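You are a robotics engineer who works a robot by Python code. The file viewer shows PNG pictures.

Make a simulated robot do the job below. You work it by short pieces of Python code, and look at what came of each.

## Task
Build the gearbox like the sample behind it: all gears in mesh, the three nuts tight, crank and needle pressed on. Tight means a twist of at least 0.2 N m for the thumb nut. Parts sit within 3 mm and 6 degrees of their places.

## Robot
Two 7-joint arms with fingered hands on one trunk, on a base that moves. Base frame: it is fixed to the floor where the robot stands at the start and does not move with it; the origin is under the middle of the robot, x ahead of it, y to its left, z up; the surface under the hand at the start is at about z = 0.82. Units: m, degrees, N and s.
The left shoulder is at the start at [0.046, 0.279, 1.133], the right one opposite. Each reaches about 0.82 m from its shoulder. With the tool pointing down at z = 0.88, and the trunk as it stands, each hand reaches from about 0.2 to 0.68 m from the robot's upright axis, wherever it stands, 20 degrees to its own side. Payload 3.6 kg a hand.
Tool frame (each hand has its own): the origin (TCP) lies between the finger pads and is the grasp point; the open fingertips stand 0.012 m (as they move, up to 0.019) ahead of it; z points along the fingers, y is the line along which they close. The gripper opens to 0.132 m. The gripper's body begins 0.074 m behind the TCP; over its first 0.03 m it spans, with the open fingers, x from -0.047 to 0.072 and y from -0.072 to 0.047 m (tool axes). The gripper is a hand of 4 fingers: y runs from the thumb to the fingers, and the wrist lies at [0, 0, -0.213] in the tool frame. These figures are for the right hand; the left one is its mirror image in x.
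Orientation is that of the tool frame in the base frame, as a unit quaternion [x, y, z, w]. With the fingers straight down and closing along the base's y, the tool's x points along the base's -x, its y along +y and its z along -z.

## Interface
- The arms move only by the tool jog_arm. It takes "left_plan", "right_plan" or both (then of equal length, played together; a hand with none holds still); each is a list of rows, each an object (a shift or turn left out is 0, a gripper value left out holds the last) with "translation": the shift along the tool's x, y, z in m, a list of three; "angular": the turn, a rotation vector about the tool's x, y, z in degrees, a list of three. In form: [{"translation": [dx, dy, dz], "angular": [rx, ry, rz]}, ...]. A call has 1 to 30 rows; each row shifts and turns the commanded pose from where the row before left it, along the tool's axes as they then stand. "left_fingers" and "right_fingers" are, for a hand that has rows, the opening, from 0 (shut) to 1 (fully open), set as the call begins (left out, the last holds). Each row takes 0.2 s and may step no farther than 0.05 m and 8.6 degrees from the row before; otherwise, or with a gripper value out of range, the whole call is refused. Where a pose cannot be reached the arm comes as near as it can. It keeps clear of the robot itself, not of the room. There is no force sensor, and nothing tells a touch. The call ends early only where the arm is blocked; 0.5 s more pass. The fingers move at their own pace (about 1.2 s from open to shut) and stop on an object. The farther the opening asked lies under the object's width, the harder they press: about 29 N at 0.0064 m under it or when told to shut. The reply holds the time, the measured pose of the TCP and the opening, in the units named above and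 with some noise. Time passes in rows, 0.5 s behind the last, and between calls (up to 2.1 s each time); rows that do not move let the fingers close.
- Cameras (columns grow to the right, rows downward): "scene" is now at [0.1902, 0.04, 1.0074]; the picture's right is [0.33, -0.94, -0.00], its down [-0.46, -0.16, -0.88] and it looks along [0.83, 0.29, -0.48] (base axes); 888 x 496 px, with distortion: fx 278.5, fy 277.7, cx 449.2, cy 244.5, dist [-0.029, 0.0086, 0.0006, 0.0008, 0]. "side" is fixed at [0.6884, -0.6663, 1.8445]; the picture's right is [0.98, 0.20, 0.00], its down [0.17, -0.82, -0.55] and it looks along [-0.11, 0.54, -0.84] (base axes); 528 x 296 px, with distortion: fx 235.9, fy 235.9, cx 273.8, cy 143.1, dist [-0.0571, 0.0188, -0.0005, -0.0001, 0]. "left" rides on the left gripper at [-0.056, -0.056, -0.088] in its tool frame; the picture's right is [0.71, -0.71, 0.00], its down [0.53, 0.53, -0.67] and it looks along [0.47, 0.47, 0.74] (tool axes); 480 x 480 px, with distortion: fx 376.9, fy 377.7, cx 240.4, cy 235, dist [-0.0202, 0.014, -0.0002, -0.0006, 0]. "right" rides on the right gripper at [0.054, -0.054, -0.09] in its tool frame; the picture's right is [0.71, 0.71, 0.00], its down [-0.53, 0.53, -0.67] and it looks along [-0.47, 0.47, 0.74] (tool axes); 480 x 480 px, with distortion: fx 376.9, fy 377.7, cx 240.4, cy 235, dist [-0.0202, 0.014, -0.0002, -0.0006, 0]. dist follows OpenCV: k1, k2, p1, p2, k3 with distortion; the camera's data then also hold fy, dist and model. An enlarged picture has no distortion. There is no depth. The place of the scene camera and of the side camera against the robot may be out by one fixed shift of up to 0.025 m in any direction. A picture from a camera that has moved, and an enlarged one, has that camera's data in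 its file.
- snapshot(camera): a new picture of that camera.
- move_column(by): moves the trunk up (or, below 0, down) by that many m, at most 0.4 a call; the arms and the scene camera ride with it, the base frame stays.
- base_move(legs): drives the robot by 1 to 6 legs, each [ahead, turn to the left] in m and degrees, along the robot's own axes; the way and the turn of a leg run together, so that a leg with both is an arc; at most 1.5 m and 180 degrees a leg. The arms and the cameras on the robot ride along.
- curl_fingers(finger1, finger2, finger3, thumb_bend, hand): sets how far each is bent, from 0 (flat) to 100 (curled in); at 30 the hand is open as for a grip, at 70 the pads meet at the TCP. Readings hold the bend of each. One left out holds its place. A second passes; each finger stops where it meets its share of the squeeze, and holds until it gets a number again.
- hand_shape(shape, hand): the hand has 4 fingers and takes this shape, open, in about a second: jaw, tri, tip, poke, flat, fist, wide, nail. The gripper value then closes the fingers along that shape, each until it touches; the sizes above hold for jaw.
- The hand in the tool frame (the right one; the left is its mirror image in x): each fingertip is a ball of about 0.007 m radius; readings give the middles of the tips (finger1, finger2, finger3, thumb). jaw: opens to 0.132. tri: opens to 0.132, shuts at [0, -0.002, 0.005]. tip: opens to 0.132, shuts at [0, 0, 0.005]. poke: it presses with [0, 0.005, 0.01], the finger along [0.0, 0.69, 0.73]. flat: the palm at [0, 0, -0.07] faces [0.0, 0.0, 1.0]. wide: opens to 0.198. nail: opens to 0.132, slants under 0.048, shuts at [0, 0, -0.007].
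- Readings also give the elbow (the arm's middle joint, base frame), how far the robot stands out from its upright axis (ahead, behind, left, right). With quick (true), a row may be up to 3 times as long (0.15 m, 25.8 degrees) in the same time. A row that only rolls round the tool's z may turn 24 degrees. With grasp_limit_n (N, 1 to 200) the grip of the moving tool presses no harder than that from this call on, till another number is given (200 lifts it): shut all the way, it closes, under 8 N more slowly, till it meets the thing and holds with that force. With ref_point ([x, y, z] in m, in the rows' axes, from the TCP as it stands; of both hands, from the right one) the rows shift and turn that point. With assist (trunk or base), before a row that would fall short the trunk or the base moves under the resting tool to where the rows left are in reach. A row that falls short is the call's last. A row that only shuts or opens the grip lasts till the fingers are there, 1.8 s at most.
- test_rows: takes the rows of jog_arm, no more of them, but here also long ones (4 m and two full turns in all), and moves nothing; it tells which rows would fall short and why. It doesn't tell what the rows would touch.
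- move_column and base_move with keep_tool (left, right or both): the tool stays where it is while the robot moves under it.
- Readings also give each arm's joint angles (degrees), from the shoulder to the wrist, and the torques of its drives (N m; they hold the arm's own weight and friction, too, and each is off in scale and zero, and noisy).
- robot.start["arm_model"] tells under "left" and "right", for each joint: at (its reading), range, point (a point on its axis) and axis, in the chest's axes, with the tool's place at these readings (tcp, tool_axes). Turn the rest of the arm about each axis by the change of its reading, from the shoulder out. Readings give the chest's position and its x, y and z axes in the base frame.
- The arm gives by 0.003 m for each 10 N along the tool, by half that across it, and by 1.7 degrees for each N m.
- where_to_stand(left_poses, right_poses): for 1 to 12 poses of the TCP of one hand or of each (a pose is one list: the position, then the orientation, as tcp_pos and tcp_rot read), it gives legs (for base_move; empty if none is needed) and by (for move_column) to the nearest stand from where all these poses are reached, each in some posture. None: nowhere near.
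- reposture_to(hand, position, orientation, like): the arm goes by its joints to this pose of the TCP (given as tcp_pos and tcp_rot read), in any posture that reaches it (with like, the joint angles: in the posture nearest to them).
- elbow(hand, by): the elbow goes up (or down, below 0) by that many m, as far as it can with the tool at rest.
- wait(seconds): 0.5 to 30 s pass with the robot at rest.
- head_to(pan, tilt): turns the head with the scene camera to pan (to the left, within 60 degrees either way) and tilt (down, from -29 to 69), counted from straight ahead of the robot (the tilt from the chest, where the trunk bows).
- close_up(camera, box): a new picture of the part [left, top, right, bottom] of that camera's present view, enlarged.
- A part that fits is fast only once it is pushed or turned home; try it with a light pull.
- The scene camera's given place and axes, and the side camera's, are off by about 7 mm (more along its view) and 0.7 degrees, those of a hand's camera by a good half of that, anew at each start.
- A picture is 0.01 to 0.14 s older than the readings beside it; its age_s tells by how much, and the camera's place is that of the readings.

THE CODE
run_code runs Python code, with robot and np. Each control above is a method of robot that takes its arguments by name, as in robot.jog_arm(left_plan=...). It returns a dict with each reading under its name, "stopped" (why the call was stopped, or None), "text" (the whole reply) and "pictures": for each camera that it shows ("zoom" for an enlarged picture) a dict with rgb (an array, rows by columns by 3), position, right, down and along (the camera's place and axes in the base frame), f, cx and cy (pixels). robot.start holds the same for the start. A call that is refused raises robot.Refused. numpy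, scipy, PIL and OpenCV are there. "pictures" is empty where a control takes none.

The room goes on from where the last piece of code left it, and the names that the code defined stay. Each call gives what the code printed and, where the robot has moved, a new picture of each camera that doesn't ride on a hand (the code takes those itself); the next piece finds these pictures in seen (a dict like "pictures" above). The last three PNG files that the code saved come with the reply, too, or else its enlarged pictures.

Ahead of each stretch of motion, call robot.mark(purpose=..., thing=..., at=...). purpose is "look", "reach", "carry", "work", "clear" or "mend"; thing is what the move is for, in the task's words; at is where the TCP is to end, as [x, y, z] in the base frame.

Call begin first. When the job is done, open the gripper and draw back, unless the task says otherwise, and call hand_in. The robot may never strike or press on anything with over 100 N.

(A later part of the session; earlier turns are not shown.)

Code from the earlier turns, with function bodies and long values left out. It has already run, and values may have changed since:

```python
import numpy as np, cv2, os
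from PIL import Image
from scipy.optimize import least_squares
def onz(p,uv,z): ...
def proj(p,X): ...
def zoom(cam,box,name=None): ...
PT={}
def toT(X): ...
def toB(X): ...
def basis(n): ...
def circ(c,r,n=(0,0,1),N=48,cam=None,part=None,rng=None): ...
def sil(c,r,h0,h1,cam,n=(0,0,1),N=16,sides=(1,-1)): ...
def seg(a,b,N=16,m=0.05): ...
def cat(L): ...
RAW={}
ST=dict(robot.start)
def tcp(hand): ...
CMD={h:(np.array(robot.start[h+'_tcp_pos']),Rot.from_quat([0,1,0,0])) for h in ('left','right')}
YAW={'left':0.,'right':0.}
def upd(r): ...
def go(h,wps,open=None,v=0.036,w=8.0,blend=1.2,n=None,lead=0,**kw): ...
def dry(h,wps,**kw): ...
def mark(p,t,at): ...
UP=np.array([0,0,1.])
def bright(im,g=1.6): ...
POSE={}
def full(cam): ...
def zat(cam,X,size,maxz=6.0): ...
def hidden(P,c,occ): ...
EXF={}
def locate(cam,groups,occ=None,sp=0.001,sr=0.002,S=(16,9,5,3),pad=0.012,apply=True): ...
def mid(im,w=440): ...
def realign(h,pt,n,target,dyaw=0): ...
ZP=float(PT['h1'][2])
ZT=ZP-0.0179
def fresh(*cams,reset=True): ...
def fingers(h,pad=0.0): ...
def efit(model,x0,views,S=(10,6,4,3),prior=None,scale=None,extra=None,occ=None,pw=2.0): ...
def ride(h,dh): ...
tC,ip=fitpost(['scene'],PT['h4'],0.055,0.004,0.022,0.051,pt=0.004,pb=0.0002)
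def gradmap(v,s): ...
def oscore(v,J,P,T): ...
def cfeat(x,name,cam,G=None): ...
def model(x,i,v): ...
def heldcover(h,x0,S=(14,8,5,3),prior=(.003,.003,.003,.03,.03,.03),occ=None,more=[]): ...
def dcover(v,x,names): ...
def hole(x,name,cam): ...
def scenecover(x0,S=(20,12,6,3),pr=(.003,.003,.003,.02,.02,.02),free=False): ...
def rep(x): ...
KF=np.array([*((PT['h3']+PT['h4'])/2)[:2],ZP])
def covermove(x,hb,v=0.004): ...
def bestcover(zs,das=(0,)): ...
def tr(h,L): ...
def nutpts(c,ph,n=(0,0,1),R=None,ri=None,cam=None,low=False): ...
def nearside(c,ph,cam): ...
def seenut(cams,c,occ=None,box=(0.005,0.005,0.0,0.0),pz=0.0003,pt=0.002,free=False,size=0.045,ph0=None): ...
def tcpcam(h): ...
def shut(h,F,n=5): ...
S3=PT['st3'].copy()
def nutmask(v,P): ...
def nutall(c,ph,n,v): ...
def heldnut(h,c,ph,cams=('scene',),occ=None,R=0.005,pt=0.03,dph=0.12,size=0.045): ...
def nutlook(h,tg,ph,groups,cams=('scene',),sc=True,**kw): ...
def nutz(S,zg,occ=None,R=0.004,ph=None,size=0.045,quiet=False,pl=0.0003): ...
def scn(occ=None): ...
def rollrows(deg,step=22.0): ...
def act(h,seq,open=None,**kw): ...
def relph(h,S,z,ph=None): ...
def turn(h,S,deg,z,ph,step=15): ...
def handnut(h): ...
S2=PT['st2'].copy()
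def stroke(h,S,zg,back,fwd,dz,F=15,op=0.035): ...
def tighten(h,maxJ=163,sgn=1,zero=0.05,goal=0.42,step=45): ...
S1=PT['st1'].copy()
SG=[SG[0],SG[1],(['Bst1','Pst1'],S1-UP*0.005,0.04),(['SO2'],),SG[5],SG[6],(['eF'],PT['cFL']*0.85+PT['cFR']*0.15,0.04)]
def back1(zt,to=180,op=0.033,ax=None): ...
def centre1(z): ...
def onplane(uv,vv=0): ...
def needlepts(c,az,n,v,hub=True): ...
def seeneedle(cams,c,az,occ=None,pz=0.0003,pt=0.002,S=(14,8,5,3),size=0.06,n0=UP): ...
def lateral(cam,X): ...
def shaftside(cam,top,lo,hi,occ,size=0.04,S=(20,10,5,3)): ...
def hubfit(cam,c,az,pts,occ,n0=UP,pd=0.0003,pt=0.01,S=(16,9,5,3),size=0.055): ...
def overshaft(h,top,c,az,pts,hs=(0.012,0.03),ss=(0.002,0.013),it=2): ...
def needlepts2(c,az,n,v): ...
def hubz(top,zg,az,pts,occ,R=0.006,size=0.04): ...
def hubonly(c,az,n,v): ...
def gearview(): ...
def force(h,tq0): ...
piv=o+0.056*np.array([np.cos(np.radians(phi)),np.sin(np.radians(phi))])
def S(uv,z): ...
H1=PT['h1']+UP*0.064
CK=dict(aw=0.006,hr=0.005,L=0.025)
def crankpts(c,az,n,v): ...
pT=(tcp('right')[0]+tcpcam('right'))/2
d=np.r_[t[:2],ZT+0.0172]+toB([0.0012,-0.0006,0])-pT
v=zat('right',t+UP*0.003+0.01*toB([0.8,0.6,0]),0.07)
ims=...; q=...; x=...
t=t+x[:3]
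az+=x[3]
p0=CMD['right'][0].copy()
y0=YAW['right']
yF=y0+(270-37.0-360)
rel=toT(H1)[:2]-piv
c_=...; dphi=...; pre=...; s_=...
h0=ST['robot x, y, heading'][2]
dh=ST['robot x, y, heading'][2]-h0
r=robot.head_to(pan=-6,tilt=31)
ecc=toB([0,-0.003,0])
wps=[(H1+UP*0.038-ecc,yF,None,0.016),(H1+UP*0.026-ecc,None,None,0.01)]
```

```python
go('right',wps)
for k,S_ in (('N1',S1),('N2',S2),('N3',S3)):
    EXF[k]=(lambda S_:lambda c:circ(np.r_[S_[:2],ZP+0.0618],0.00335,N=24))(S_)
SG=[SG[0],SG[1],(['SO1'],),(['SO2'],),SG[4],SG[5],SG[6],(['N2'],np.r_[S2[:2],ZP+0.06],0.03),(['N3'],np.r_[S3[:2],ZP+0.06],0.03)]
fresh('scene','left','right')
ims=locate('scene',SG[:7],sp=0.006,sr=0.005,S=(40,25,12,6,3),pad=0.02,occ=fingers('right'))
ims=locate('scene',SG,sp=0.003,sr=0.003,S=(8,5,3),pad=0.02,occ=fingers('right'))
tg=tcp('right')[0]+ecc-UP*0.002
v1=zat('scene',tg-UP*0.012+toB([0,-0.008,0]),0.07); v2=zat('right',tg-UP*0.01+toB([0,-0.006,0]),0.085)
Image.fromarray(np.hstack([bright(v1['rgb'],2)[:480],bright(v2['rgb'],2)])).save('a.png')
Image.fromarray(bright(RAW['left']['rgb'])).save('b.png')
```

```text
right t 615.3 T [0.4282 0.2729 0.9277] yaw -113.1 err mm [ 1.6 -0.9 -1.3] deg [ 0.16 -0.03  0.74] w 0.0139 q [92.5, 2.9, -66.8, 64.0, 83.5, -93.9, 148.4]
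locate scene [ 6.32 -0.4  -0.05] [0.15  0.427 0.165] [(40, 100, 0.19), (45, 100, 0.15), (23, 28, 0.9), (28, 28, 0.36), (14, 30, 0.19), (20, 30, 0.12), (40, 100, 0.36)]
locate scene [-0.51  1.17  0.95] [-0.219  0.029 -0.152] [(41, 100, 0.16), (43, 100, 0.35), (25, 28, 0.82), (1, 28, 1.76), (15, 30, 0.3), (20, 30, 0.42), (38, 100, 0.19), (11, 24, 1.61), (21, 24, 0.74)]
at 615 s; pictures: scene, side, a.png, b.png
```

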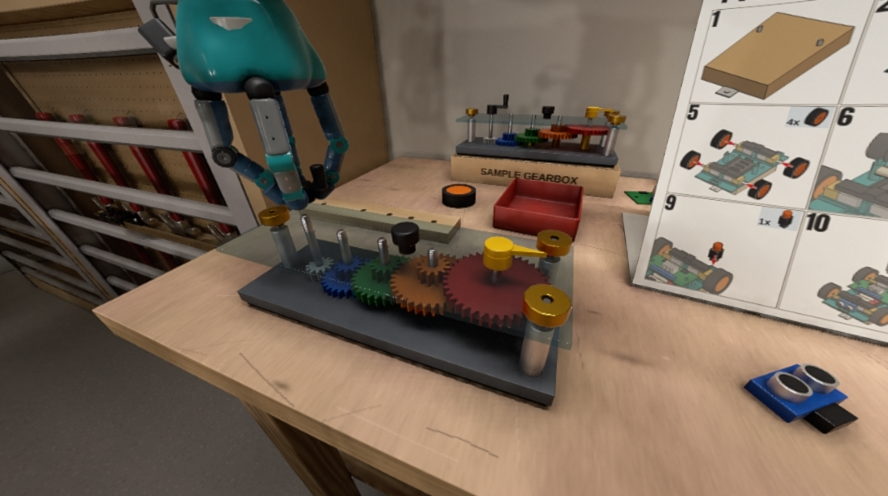

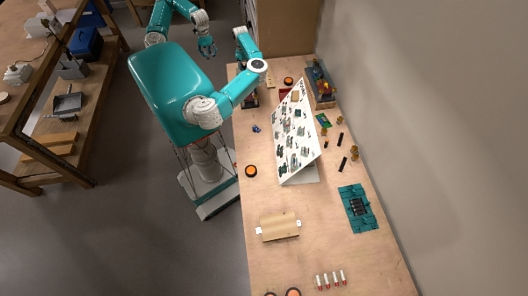

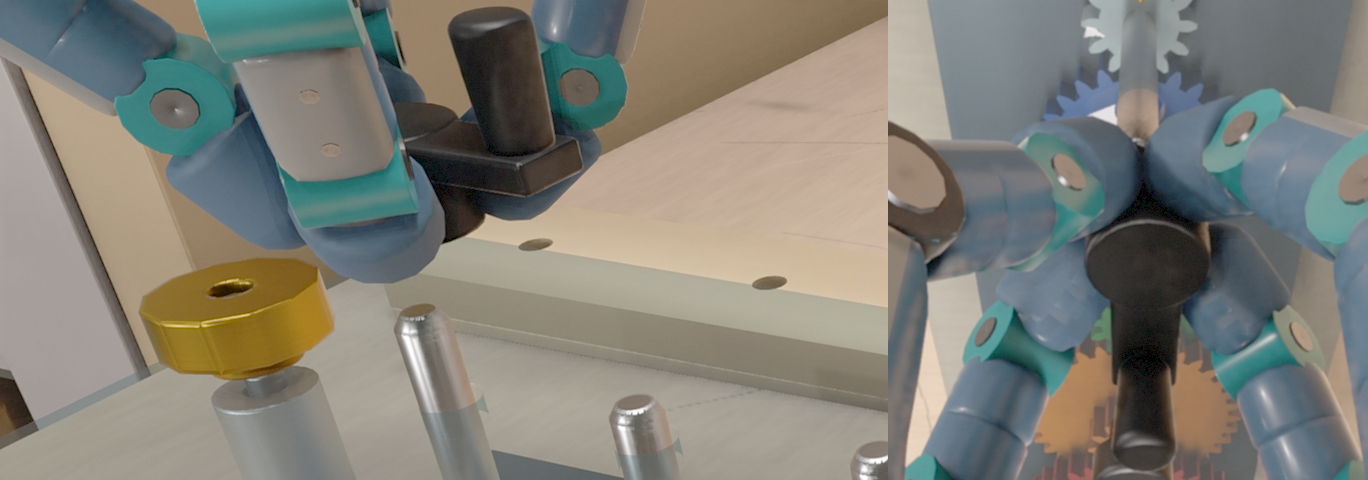

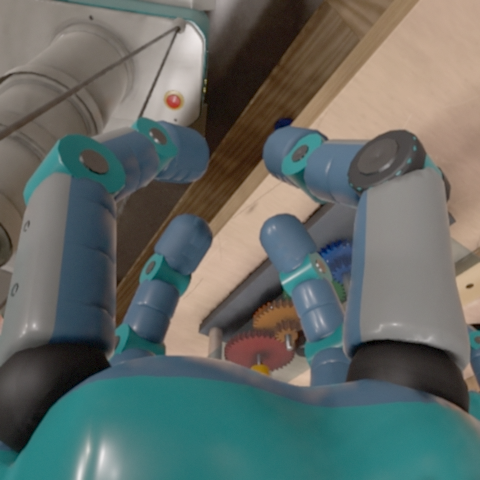

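```python
def cp(c,az,n,u_,w_,z_):
    e1,e2,n=basis(n); u=np.cos(az)*e1+np.sin(az)*e2; return c+u*u_+np.cross(n,u)*w_+n*z_
# w is to the left of the arm; arm along -b => w = +a (far side for the scene, image right for the hand camera)
ob_=[(v1,(0,-1,0),(524,167)),(v1,(0,-1,1),(530,196)),(v1,(0,1,0),(576,138)),(v1,(0,1,1),(582,167)),(v2,(0,-1,0),(226,383)),(v2,(0,1,0),(287,383))]
def res(x):
    c=tg+x[:3]; az=np.radians(291.83)+x[3]; n=np.array([x[4],x[5],1]); Le,aw,z0,z1,hh=x[6:11]; dc=x[11:14]; R=[]
    for v,k,uv in ob_: R.append(proj(v,cp(c,az,n,Le,k[1]*aw,z1 if k[2] else z0)+(dc if v is v2 else 0))-uv)
    R.append(proj(v1,cp(c,az,n,0.025,0,hh))-(487,20)); R.append(proj(v1,cp(c,az,n,0.025,0,z0))-(521,143))
    R.append(proj(v2,cp(c,az,n,0.025,0,hh)+dc)-(256,447)); R.append(proj(v2,c+dc)-(260,262))
    R.append((x[6:11]-[0.0305,0.0057,-0.0002,-0.0042,0.018])/0.0004); R.append(dc/0.002)
    return np.concatenate(R)
s=least_squares(res,np.r_[np.zeros(6),0.0305,0.0057,0,-0.004,0.018,0,0,0],x_scale=[1e-3]*3+[.02]*3+[1e-3]*8); x=s.x
print(s.fun.round(1)); print(toT(tg+x[:3]-H1)*1000,np.degrees(x[3]),np.degrees(toT([x[4],x[5],0])),x[6:11]*1000,toT(x[11:])*1000)
```

```text
[-1.5 -2.1  0.2 -0.8  0.9 -0.3  1.8  0.1  1.7 -1.3 -0.5  0.1  0.4  0.7 -1.8  2.5 -0.6  1.3 -0.4 -0.1 -0.2 -0.6  0.7 -0.5 -0.4  0.1 -0.2 -0.8]
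[ 4.5958  0.184  28.3399] 0.07021179404611573 [-0.9379 -2.0187  0.    ] [30.4063  5.4531  0.0819 -4.3865 17.8408] [-0.0331 -0.4124 -1.5041]
at 615 s; pictures: none, as the robot has not moved
```

```python
src='''
CK.update(Le=0.0304,aw=0.0055,z1=-0.0044,hh=0.0178)
def crank2(c,az,n,v):
    cam=np.array(v['position']); p=lambda *a:cp(c,az,n,*a); Le,aw,z1=CK['Le'],CK['aw'],CK['z1']; hc=p(0.025,0,0); nn=np.array(n)/np.linalg.norm(n)
    def cone(N=12):
        A=sil(hc,0.0046,0.002,0.002,v,nn,N=1)[0]; B=sil(hc,0.0053,0.016,0.016,v,nn,N=1)[0]; return [seg(A[i],B[i],N,0.02) for i in (0,1)]
    L=[circ(hc+nn*0.017,0.0049,nn,N=24,cam=v,part='far',rng=70)]
    if v.get('cam')=='scene':
        L+=cone()+[seg(p(0.012,-aw,0),p(Le,-aw,0),14),seg(p(0.016,-aw,z1),p(Le,-aw,z1),12),seg(p(Le,-aw,z1),p(Le,aw,z1),8),seg(p(Le,-aw,0),p(Le,aw,0),8),seg(p(Le,aw,0),p(Le,aw,z1),4,0.2),seg(p(Le,-aw,0),p(Le,-aw,z1),4,0.2)]
        P,T=sil(c,0.01,-0.0105,-0.0145,v,nn,N=5); k=(P-c)@(p(1,0,0)-c)>0; L.append((P[k],T[k]))
        L.append(circ(c-nn*0.0147,0.0099,nn,N=48,cam=v,part='near',rng=85)); L.append(circ(c-nn*0.0004,0.0098,nn,N=48,cam=v,part='far',rng=50))
    else:
        L+=[(a[6:],b[6:]) for a,b in cone()]+[seg(p(0.012,s*aw,0),p(Le,s*aw,0),14) for s in (1,-1)]
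        P,T=circ(c-nn*0.0004,0.0098,nn,N=64); k=(P-c)@(p(1,0,0)-c)<0.0075; L.append((P[k],T[k]))
    return cat(L)
def fitcrank(c,az,n,S=(10,6,4,3),dc0=np.zeros(3)):
    F=fingers('right',-0.001); mid_=cp(c,az,n,0.012,0,0.002)
    vs=[zat('scene',mid_,0.048),zat('right',cp(c,az,n,0.014,0,0.004),0.065)]
    d,e=lateral('right',c)
    def model(x,i,v):
        P,T=crank2(c+x[:3],az+x[3],np.array([n[0]+x[4],n[1]+x[5],1.]),v); return (P+(d*x[6]+UP*x[7] if i else 0),T)
    x,q,ims=efit(model,np.zeros(8),vs,S=S,prior=[.003]*3+[.05,.04,.04,.001,.001],occ=F,scale=[1e-3]*3+[.02]*3+[1e-3]*2)
    n2=np.array([n[0]+x[4],n[1]+x[5],1.]); n2/=np.linalg.norm(n2); t=c+x[:3]; b=t-n2*0.015
    s1,q1,i1=shaftside('scene',H1,0.002,0.013,F+[(b+UP*0.005,t,0.0098)]); s2,q2,i2=shaftside('right',H1,0.012,0.04,F)
    e1=lateral('scene',H1)[1]; e2=lateral('right',H1)[1]; sh=np.linalg.solve([e1[:2],e2[:2]],[s1,s2]); T_=H1+np.r_[sh,0]
    print(q,(x[6:]*1000).round(1),'shaft',(toT(T_-H1)*1000).round(2)[:2],q1,q2)
    print(' mouth-shaft',(toT(b-T_)*1000).round(2),'top over plate %.2f'%((t[2]-ZP)*1000),'az T %.1f'%(np.degrees(az+x[3])-21.83),'lean',np.degrees(toT(n2))[:2].round(2))
    Image.fromarray(np.hstack([mid(ims[0],640)[:480],ims[1],np.vstack([cv2.resize(mid(i,480)[:480],(240,240)) for i in (i1,i2)])])).save('a.png')
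    return t,az+x[3],n2,T_
'''
open('lib29.py','w').write(src); exec(src)
RGC=[(['eN'],PT['cNL']*0.75+PT['cNR']*0.25,0.08),(['eF'],PT['cFL']*0.75+PT['cFR']*0.25,0.08),(['N1'],np.r_[S1[:2],ZP+0.06],0.04)]
fresh('right'); Image.fromarray(bright(RAW['right']['rgb'])).save('c.png')
ims=locate('right',RGC,sp=0.003,sr=0.002,S=(30,16,8,4,3),occ=fingers('right',0.001))
Image.fromarray(np.hstack(ims)).save('b.png')
c=tg+x[:3]; nC=np.array([x[4],x[5],1.]); azC=np.radians(291.83)
cc=onz(zat('right',tg-UP*0.01+toB([0,-0.006,0]),0.085),(260,262),c[2]-0.0015); print(toT(cc-H1)*1000)
```

```text
locate right [-2.53  1.23  0.46] [-0.001  0.001  0.003] [(19, 100, 0.02), (16, 100, 0.22), (5, 24, 0.97)]
[ 4.3459 -0.1299 26.8399]
at 615 s; pictures: c.png, b.png
```

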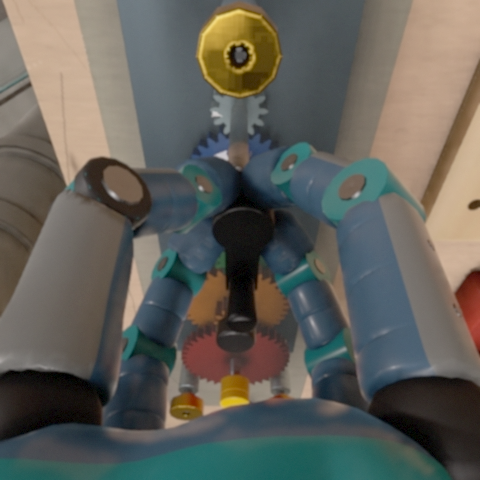

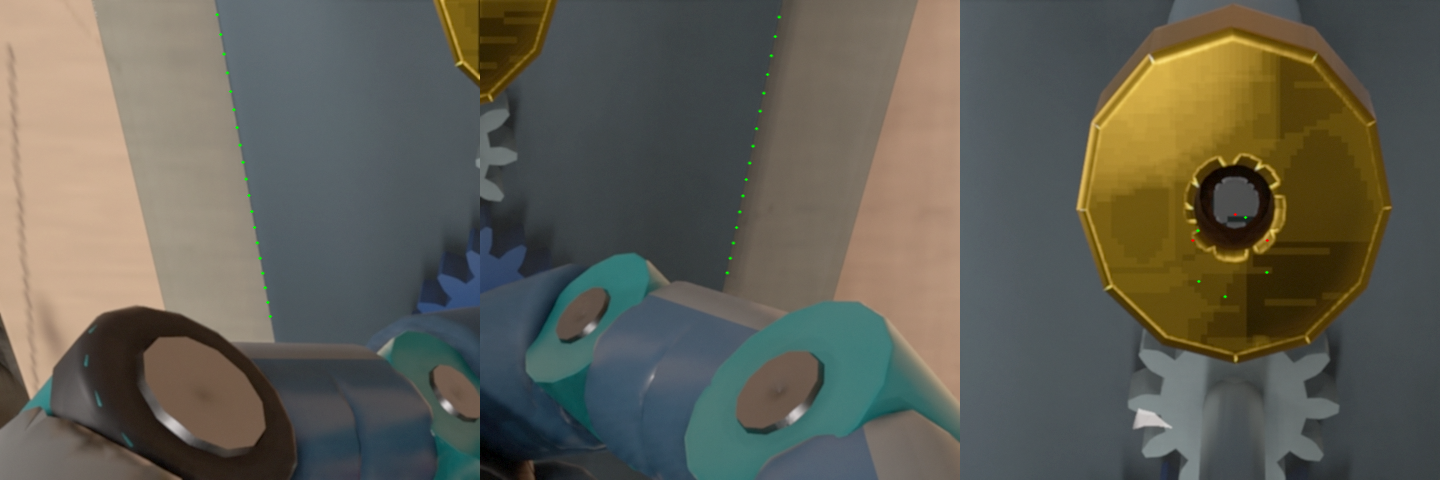

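```python
def locright():
    fresh('right'); N1=np.r_[S1[:2],ZP+0.0618]
    import io,contextlib
    with contextlib.redirect_stdout(io.StringIO()): t,p_,n_,_=seenut(['right'],N1,box=(0.006,0.006,0,0))
    POSE['right']=(POSE['right'][0]+(N1-t),POSE['right'][1]); print('seed shift',(toT(N1-t)*1000).round(2))
    EXF['NN1']=lambda c:nutpts(N1,p_,cam=c,low=nearside(N1,p_,c))
    return locate('right',RGC[:2]+[(['NN1'],N1,0.04)],sp=0.002,sr=0.002,S=(10,6,4,3),occ=fingers('right',0.001))
ims=locright()
vv=zat('right',c,0.06); I=vv['rgb']
cc=onz(full('right'),(243,229),c[2]-0.001); print(toT(cc-H1)*1000)
# slide along the hand camera's ray to agree with the scene
e1=lateral('scene',H1)[1]; r_=cc-POSE['right'][0]; cc=cc+r_*((c-cc)@e1)/(r_@e1); print(toT(cc-H1)*1000)
tC,azC,nC,T1=fitcrank(cc,azC,nC*[1,1,1],S=(20,12,6,4,3))
tC,azC,nC,T1=fitcrank(tC,azC,nC,S=(6,4,3))
```

```text
seed shift [-2.84 -2.65  0.2 ]
locate right [-0.33  0.09  0.37] [ 0.01  -0.14   0.079] [(17, 100, 0.45), (14, 100, 0.16), (78, 84, 0.29)]
[ 1.6291 -2.8619 27.3399]
[ 1.6416 -3.4822 26.6236]
Traceback (most recent call last):
  File "code218", line 13, in <module>
    tC,azC,nC,T1=fitcrank(cc,azC,nC*[1,1,1],S=(20,12,6,4,3))
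                 ~~~~~~~~^^^^^^^^^^^^^^^^^^^^^^^^^^^^^^^^^^^
ValueError: operands could not be broadcast together with shapes (102,2) (101,2)
at 615 s; pictures: 2431_zoom.png, 2432_zoom.png, 2433_zoom.png
```

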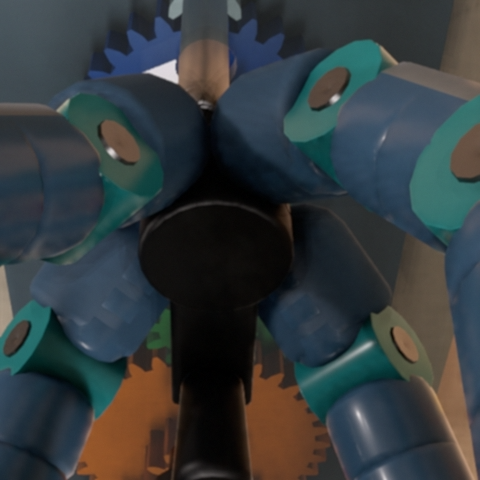

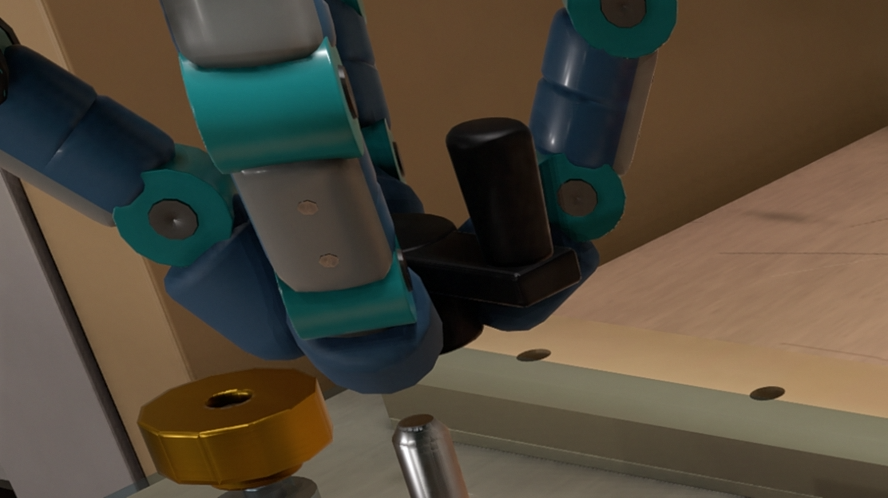

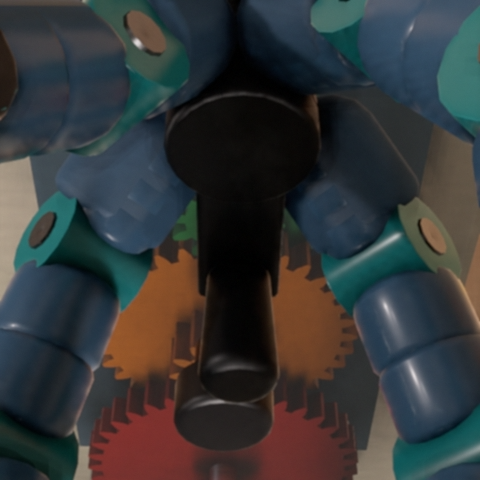

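```python
src=open('lib29.py').read().replace("P,T=circ(c-nn*0.0004,0.0098,nn,N=64); k=(P-c)@(p(1,0,0)-c)<0.0075; L.append((P[k],T[k]))","a_=np.radians(np.linspace(42,318,50)); P=np.array([p(0.0098*np.cos(q),0.0098*np.sin(q),-0.0004) for q in a_]); T=np.array([p(-np.sin(q),np.cos(q),0)-c for q in a_]); L.append((P,T))")
open('lib29.py','w').write(src); exec(src)
e2=lateral('right',H1)[1]; r_=c-POSE['scene'][0]; c1=c+r_*((cc-c)@e2)/(r_@e2); print(toT(c1-H1)*1000)
tC,azC,nC,T1=fitcrank(c1,azC,nC,S=(16,10,6,4,3))
tC,azC,nC,T1=fitcrank(tC,azC,nC,S=(6,4,3))
```

```text
[ 1.6416 -3.3853 29.7047]
[(76, 139, 0.48), (68, 102, 0.81)] [ 0.9 -1.1] shaft [-0.22 -0.78] [(40, 40, 0.23)] [(33, 40, 0.32)]
 mouth-shaft [ 2.07 -2.05 14.48] top over plate 93.48 az T 270.1 lean [-0.66 -1.63]
[(75, 139, 0.53), (62, 102, 0.74)] [-0.  -0.2] shaft [-0.22 -0.78] [(40, 40, 0.22)] [(33, 40, 0.29)]
 mouth-shaft [ 2.15 -2.41 14.47] top over plate 93.47 az T 269.5 lean [-0.72 -1.32]
at 615 s; pictures: a.png
```

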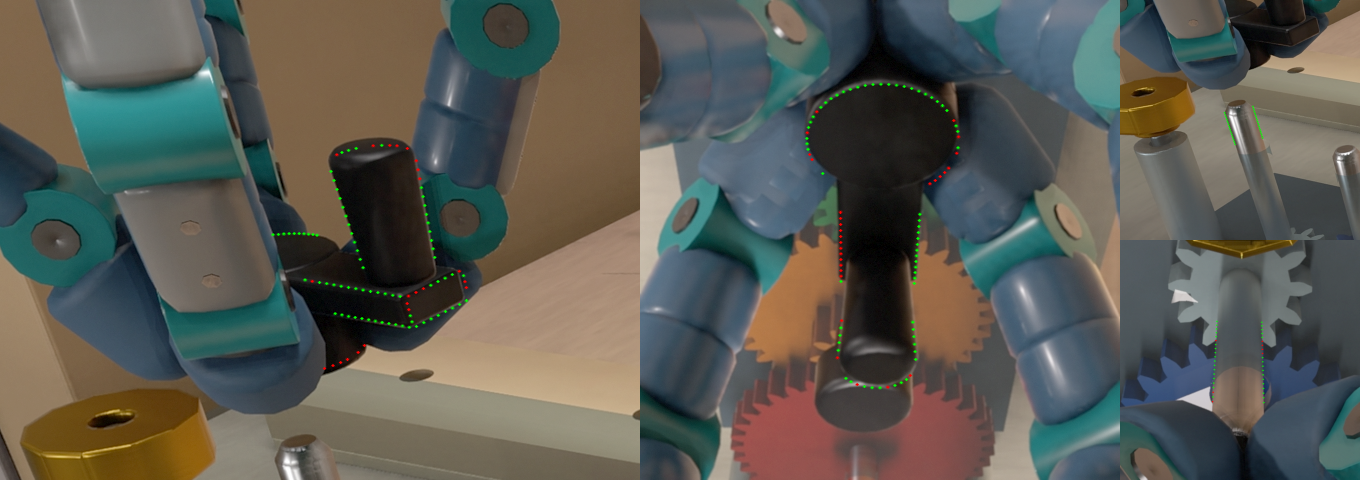

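```python
n8=nC*0.8+UP*0.2; n8/=np.linalg.norm(n8)
pos,yaw,tilt=realign('right',tC-nC*0.015,n8,T1+UP*0.0028,0.2); p0=CMD['right'][0].copy(); print(toT(pos-p0)*1000,np.degrees(tilt))
go('right',[(p0+(pos-p0)*[1,1,0.5],yaw,tilt,0.004),(pos,None,None,0.004)])
scn(fingers('right')); ims=locright()
tC,azC,nC,T1=fitcrank(T1+UP*0.0178,np.radians(291.83),UP,S=(20,12,6,4,3))
tC,azC,nC,T1=fitcrank(tC,azC,nC,S=(6,4,3))
```

```text
[ -2.0678   2.5962 -11.7553] [-1.1929  0.1361]
right t 616.8 T [0.4261 0.2755 0.916 ] yaw -112.9 err mm [ 1.1 -0.8 -0.6] deg [0.08 0.09 0.44] w 0.014 q [92.0, 1.0, -67.4, 60.9, 83.4, -93.7, 147.1]
locate scene [5.88 0.65 0.92] [-0.061  0.464  0.021] 
seed shift [-2.73 -1.87 -0.22]
locate right [-0.29 -0.25 -0.64] [ 0.01  -0.131  0.069] [(15, 100, 0.53), (13, 100, 0.09), (78, 84, 0.35)]
[(75, 139, 0.61), (65, 102, 0.82)] [ 0.3 -0.3] shaft [-0.17 -0.71] [(30, 40, 0.3)] [(23, 40, 0.3)]
 mouth-shaft [-0.15  0.56  2.51] top over plate 81.51 az T 269.5 lean [-0.32 -0.06]
[(72, 139, 0.55), (65, 102, 0.82)] [ 0.3 -0.2] shaft [-0.17 -0.71] [(30, 40, 0.32)] [(23, 40, 0.3)]
 mouth-shaft [-0.12  0.49  2.48] top over plate 81.48 az T 269.5 lean [-0.4  -0.03]
at 617 s; pictures: scene, side, a.png
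```

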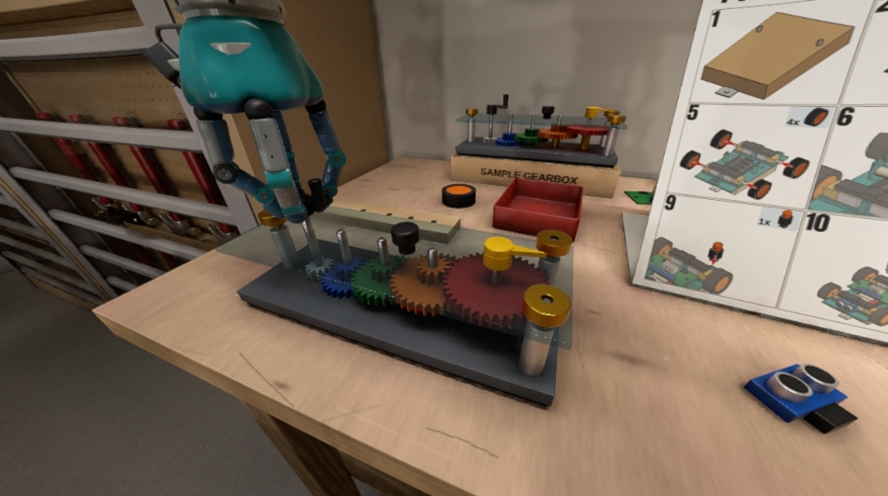

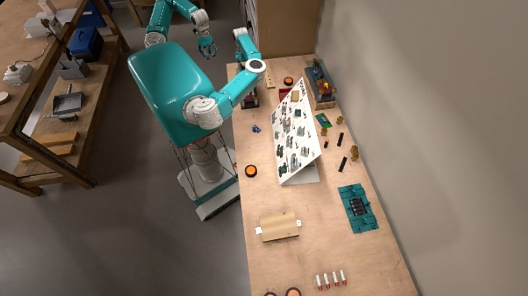

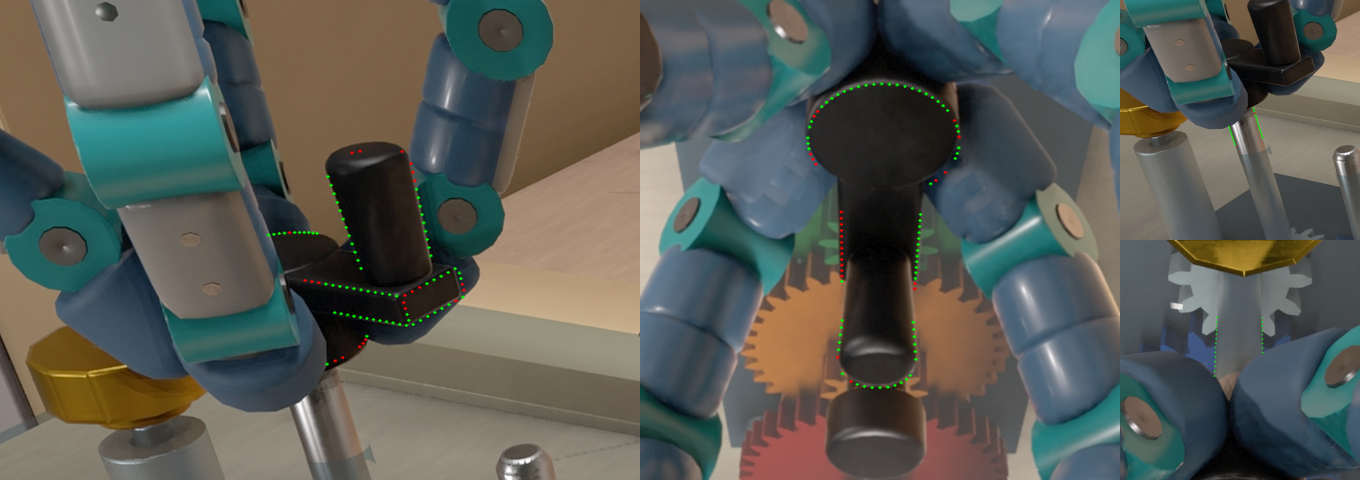

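```python
p0=CMD['right'][0].copy(); d=toB([0.0001,-0.0004,0])
mark('work','crank',p0-UP*0.012)
go('right',[(p0+d-UP*0.0008,None,None,0.001),(p0+d-UP*0.0112,None,None,0.0018)],blend=0.6); print(ST['right_joint torques'],ST['right_fingertips'])
tq0=np.array(ST['right_joint torques'])
def crankz(zg,R=0.005):
    c=np.r_[T1[:2],ZP+zg]; az=np.radians(291.5); v=zat('scene',cp(c,az,UP,0.012,0,0.002),0.048); J=gradmap(v,1.8); F=fingers('right',-0.001)
    P0,T0=crank2(c,az,UP,v); k=~hidden(P0,v['position'],F); d,e=lateral('scene',c)
    _,dz,s=max((oscore(v,J,P0[k]+UP*dz+e*s,T0[k]),dz,s) for dz in np.arange(-R,R,0.0002) for s in np.arange(-0.0015,0.0016,0.0005)); c=c+UP*dz+e*s
    x,q,ims=efit(lambda x,i,v:crank2(c+UP*x[0]+e*x[1],az+x[2],np.array([x[3],x[4],1]),v),np.zeros(5),[v],S=(5,4,3),prior=[.001,.0005,.03,.01,.01],occ=F,scale=[1e-3,1e-3,.02,.02,.02])
    print('crank top %.2f side %.2f az %.1f'%((c[2]+x[0]-ZP)*1000,(s+x[1])*1000,np.degrees(az+x[2])-21.83),'lean',np.degrees(toT([x[3],x[4],0]))[:2].round(1),q); return c[2]+x[0]-ZP,ims[0]
def pinview(): return bright(zat('scene',PT['h1']+UP*0.008,0.04)['rgb'])
scn(fingers('right')); z,im=crankz(0.0715); w0=pinview()
Image.fromarray(np.hstack([im,mid(w0,600)])).save('a.png')
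```

```text
right t 618.9 T [0.4262 0.2751 0.9048] yaw -112.9 err mm [ 1.6 -0.8 -1.2] deg [ 0.14 -0.    0.44] w 0.014 q [90.8, 0.8, -68.1, 60.9, 82.6, -92.8, 147.0]
[18.62, 7.0, 3.86, 0.95, 0.11, -0.14, 0.05] [[0.0111, -0.0004, 0.0045], [0.0001, 0.0151, 0.0044], [-0.0146, -0.0003, 0.0037], [-0.0004, -0.0092, 0.0032]]
locate scene [5.76 0.87 0.79] [-0.075  0.417  0.008] 
crank top 70.38 side -0.44 az 269.5 lean [-0.   0.3] [(71, 139, 0.52)]
at 619 s; pictures: scene, side, a.png
```

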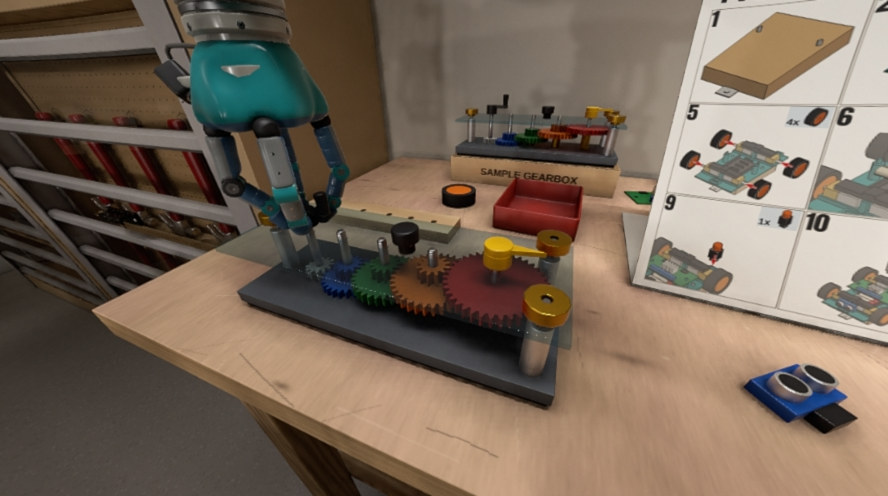

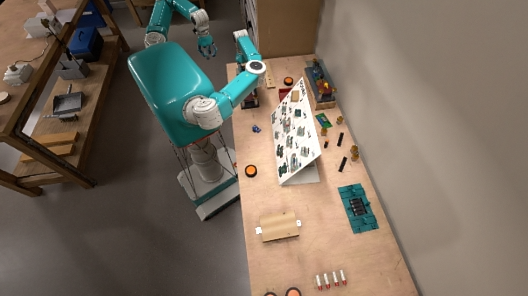

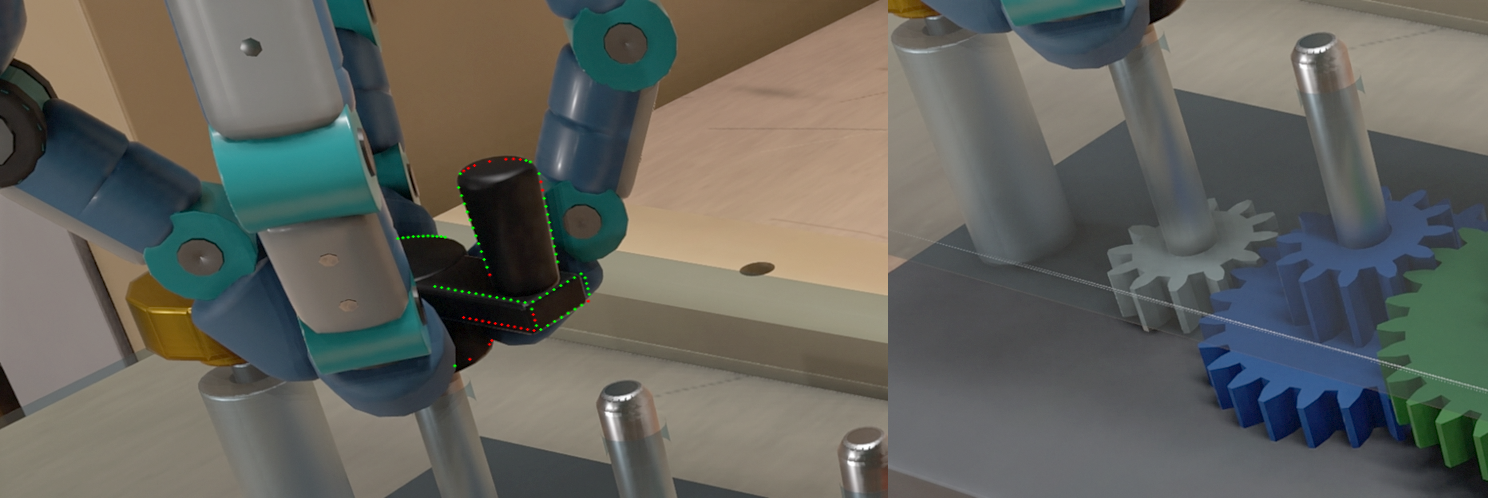

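```python
act('right',[('z',-0.011,7),('hold',1)])
print('force on the crank',force('right',tq0),ST['right_fingertips'])
scn(fingers('right')); z,im=crankz(0.0695,0.003); w1=pinview()
Image.fromarray(np.hstack([im,mid(w1,600)])).save('a.png')
```

```text
t 620.7 yaw -113 J7 146.9 tq [9.64, 2.72, -1.22, 0.19, 0.37, 0.15, -0.02] w 0.0151 err [ 0.3 -1.2  8.4] [ 0.2 -0.1  0.4]
force on the crank [ -2.2   3.5 -23.7] [[0.0093, -0.0007, 0.0034], [-0.0002, 0.0157, 0.0042], [-0.0146, -0.0003, 0.0037], [0.0, -0.0083, 0.0027]]
locate scene [5.79 0.8  0.82] [-0.069  0.42   0.012] 
crank top 69.80 side -0.51 az 269.4 lean [-0.1 -0.3] [(71, 139, 0.72)]
at 621 s; pictures: scene, side, a.png
```

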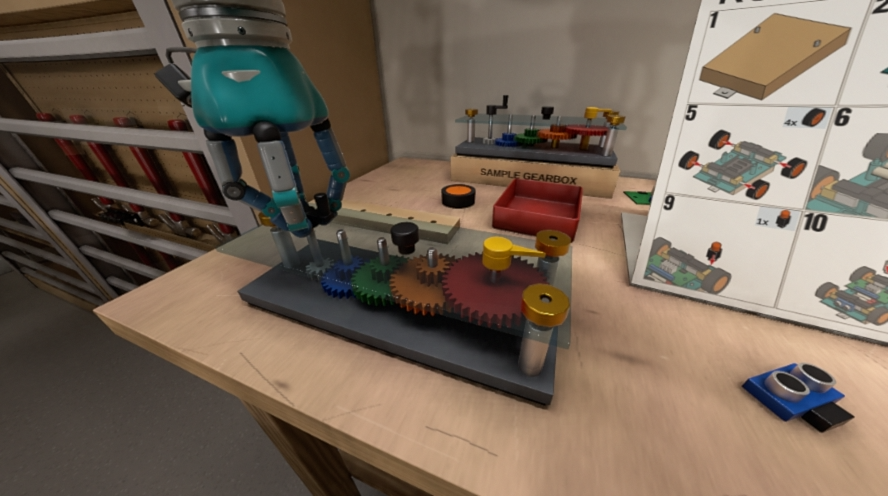

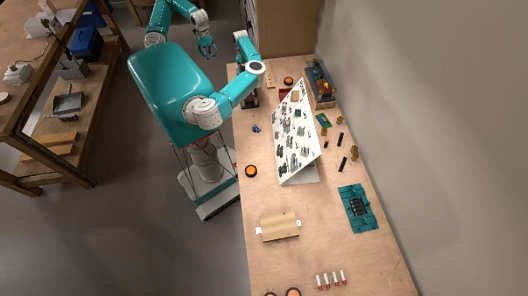

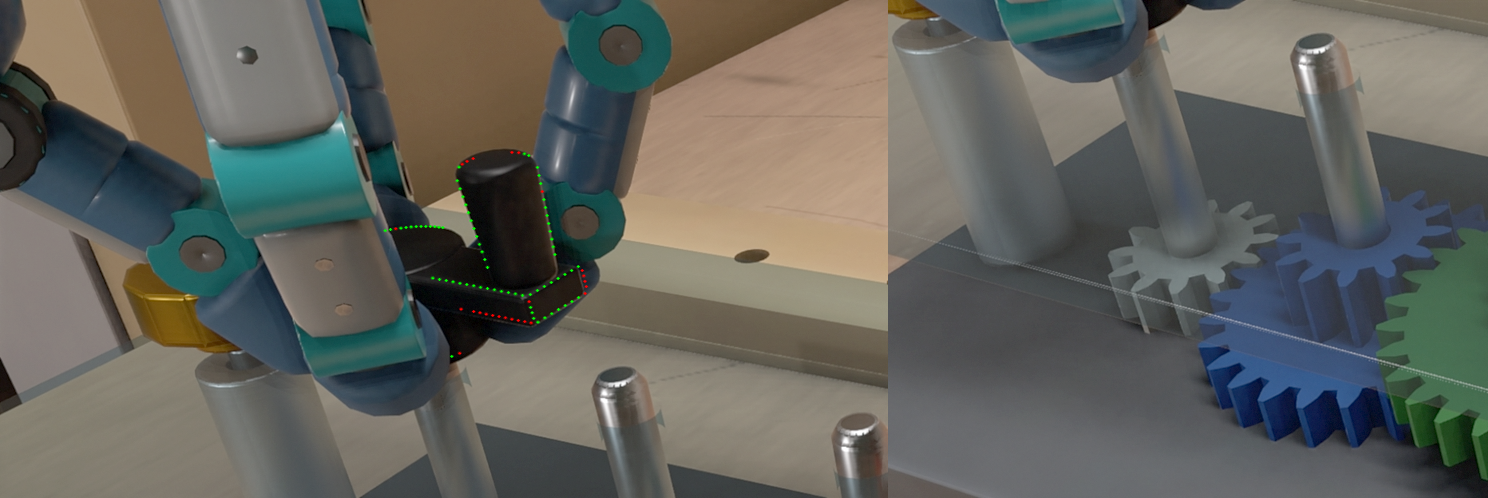

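```python
act('right',[('z',0.009,4),('z',0.003,3),('hold',1)])
print('force on the crank',force('right',tq0),ST['right_fingertips'])
scn(fingers('right')); z,im=crankz(0.0715,0.004); w2=pinview()
Image.fromarray(np.hstack([mid(w1,600),mid(w2,600)])).save('a.png')
```

```text
t 622.6 yaw -113 J7 147.1 tq [19.96, 6.55, 5.24, 1.48, 0.31, 0.12, 0.05] w 0.0138 err [ 0.1 -1.2 -1.3] [-0.   0.   0.4]
force on the crank [-1.3  1.   3.5] [[0.0101, -0.0005, 0.0029], [0.0003, 0.0156, 0.0055], [-0.0151, -0.0002, 0.005], [-0.0001, -0.0092, 0.004]]
locate scene [5.85 0.66 0.99] [-0.063  0.467  0.016] 
crank top 70.99 side -1.25 az 268.9 lean [-0.3 -0.4] [(75, 139, 0.56)]
at 623 s; pictures: scene, side, a.png
```

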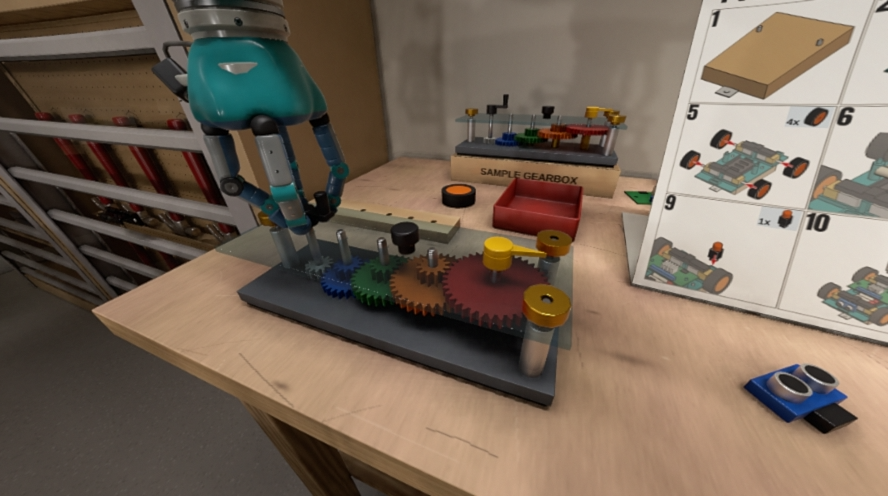

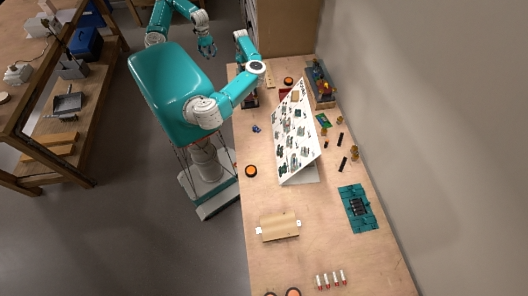

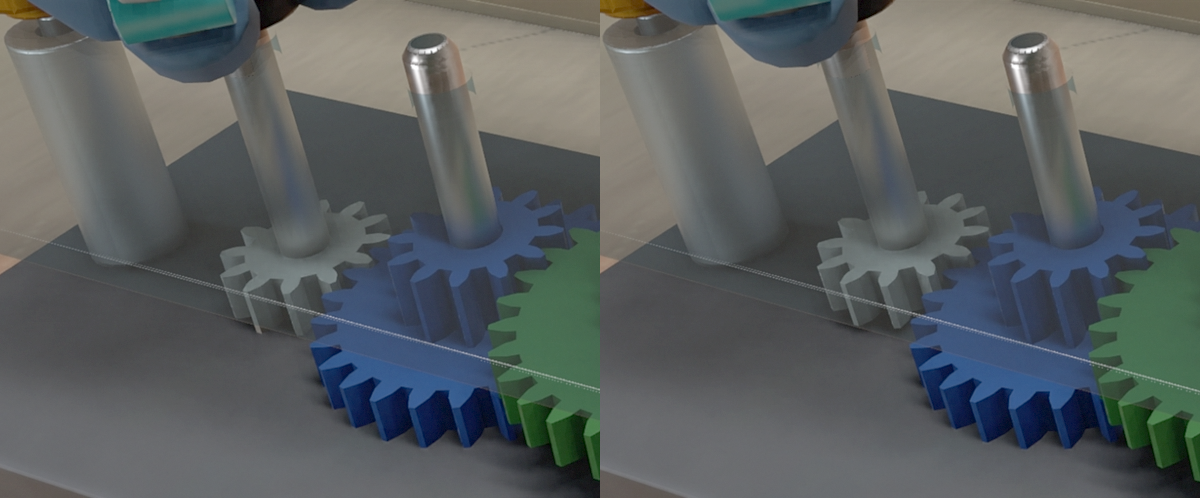

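```python
act('right',[('z',-0.0028,2),('hold',1)])
print('force',force('right',tq0))
p0=CMD['right'][0].copy(); park=toB([0.435,0.235,1.01])
mark('clear','crank',park)
wps=[(p0+UP*0.02,None,None,0.008),(p0+UP*0.055,None,None,0.016),(park,None,(0,0),0.026)]
print(dry('right',wps))
go('right',wps,open=0.034,lead=4)
scn(fingers('right')); z,im=crankz(0.07,0.003); w3=pinview()
Image.fromarray(np.hstack([mid(w0,600),mid(w3,600)])).save('a.png')
v=zat('scene',KF+UP*0.04+toB([0,0.01,0]),0.155); Image.fromarray(bright(v['rgb'],1.4)).save('b.png')
fresh('right'); Image.fromarray(cv2.resize(bright(zoom('right',[120,0,360,400])['rgb'],1.5),None,fx=1.5,fy=1.5,interpolation=cv2.INTER_CUBIC)).save('c.png')
```

```text
t 623.7 yaw -113 J7 147.1 tq [18.0, 5.17, 3.69, 1.05, 0.39, -0.05, 0.02] w 0.0137 err [ 0.4 -1.  -0.2] [-0.   0.   0.5]
force [-1.9  2.4 -2.6]
every row is in reach
right t 627.8 T [0.435 0.235 1.01 ] yaw -112.9 err mm [ 1.5 -1.4 -2.5] deg [ 0.22 -0.13  0.44] w 0.0351 q [95.9, 11.1, -60.6, 74.5, 88.2, -102.0, 152.6]
locate scene [5.96 0.59 0.89] [-0.049  0.474  0.029] 
crank top 69.91 side -0.78 az 269.6 lean [-0.1 -1.1] [(100, 139, 0.44)]
at 628 s; pictures: scene, side, a.png, b.png, c.png
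```

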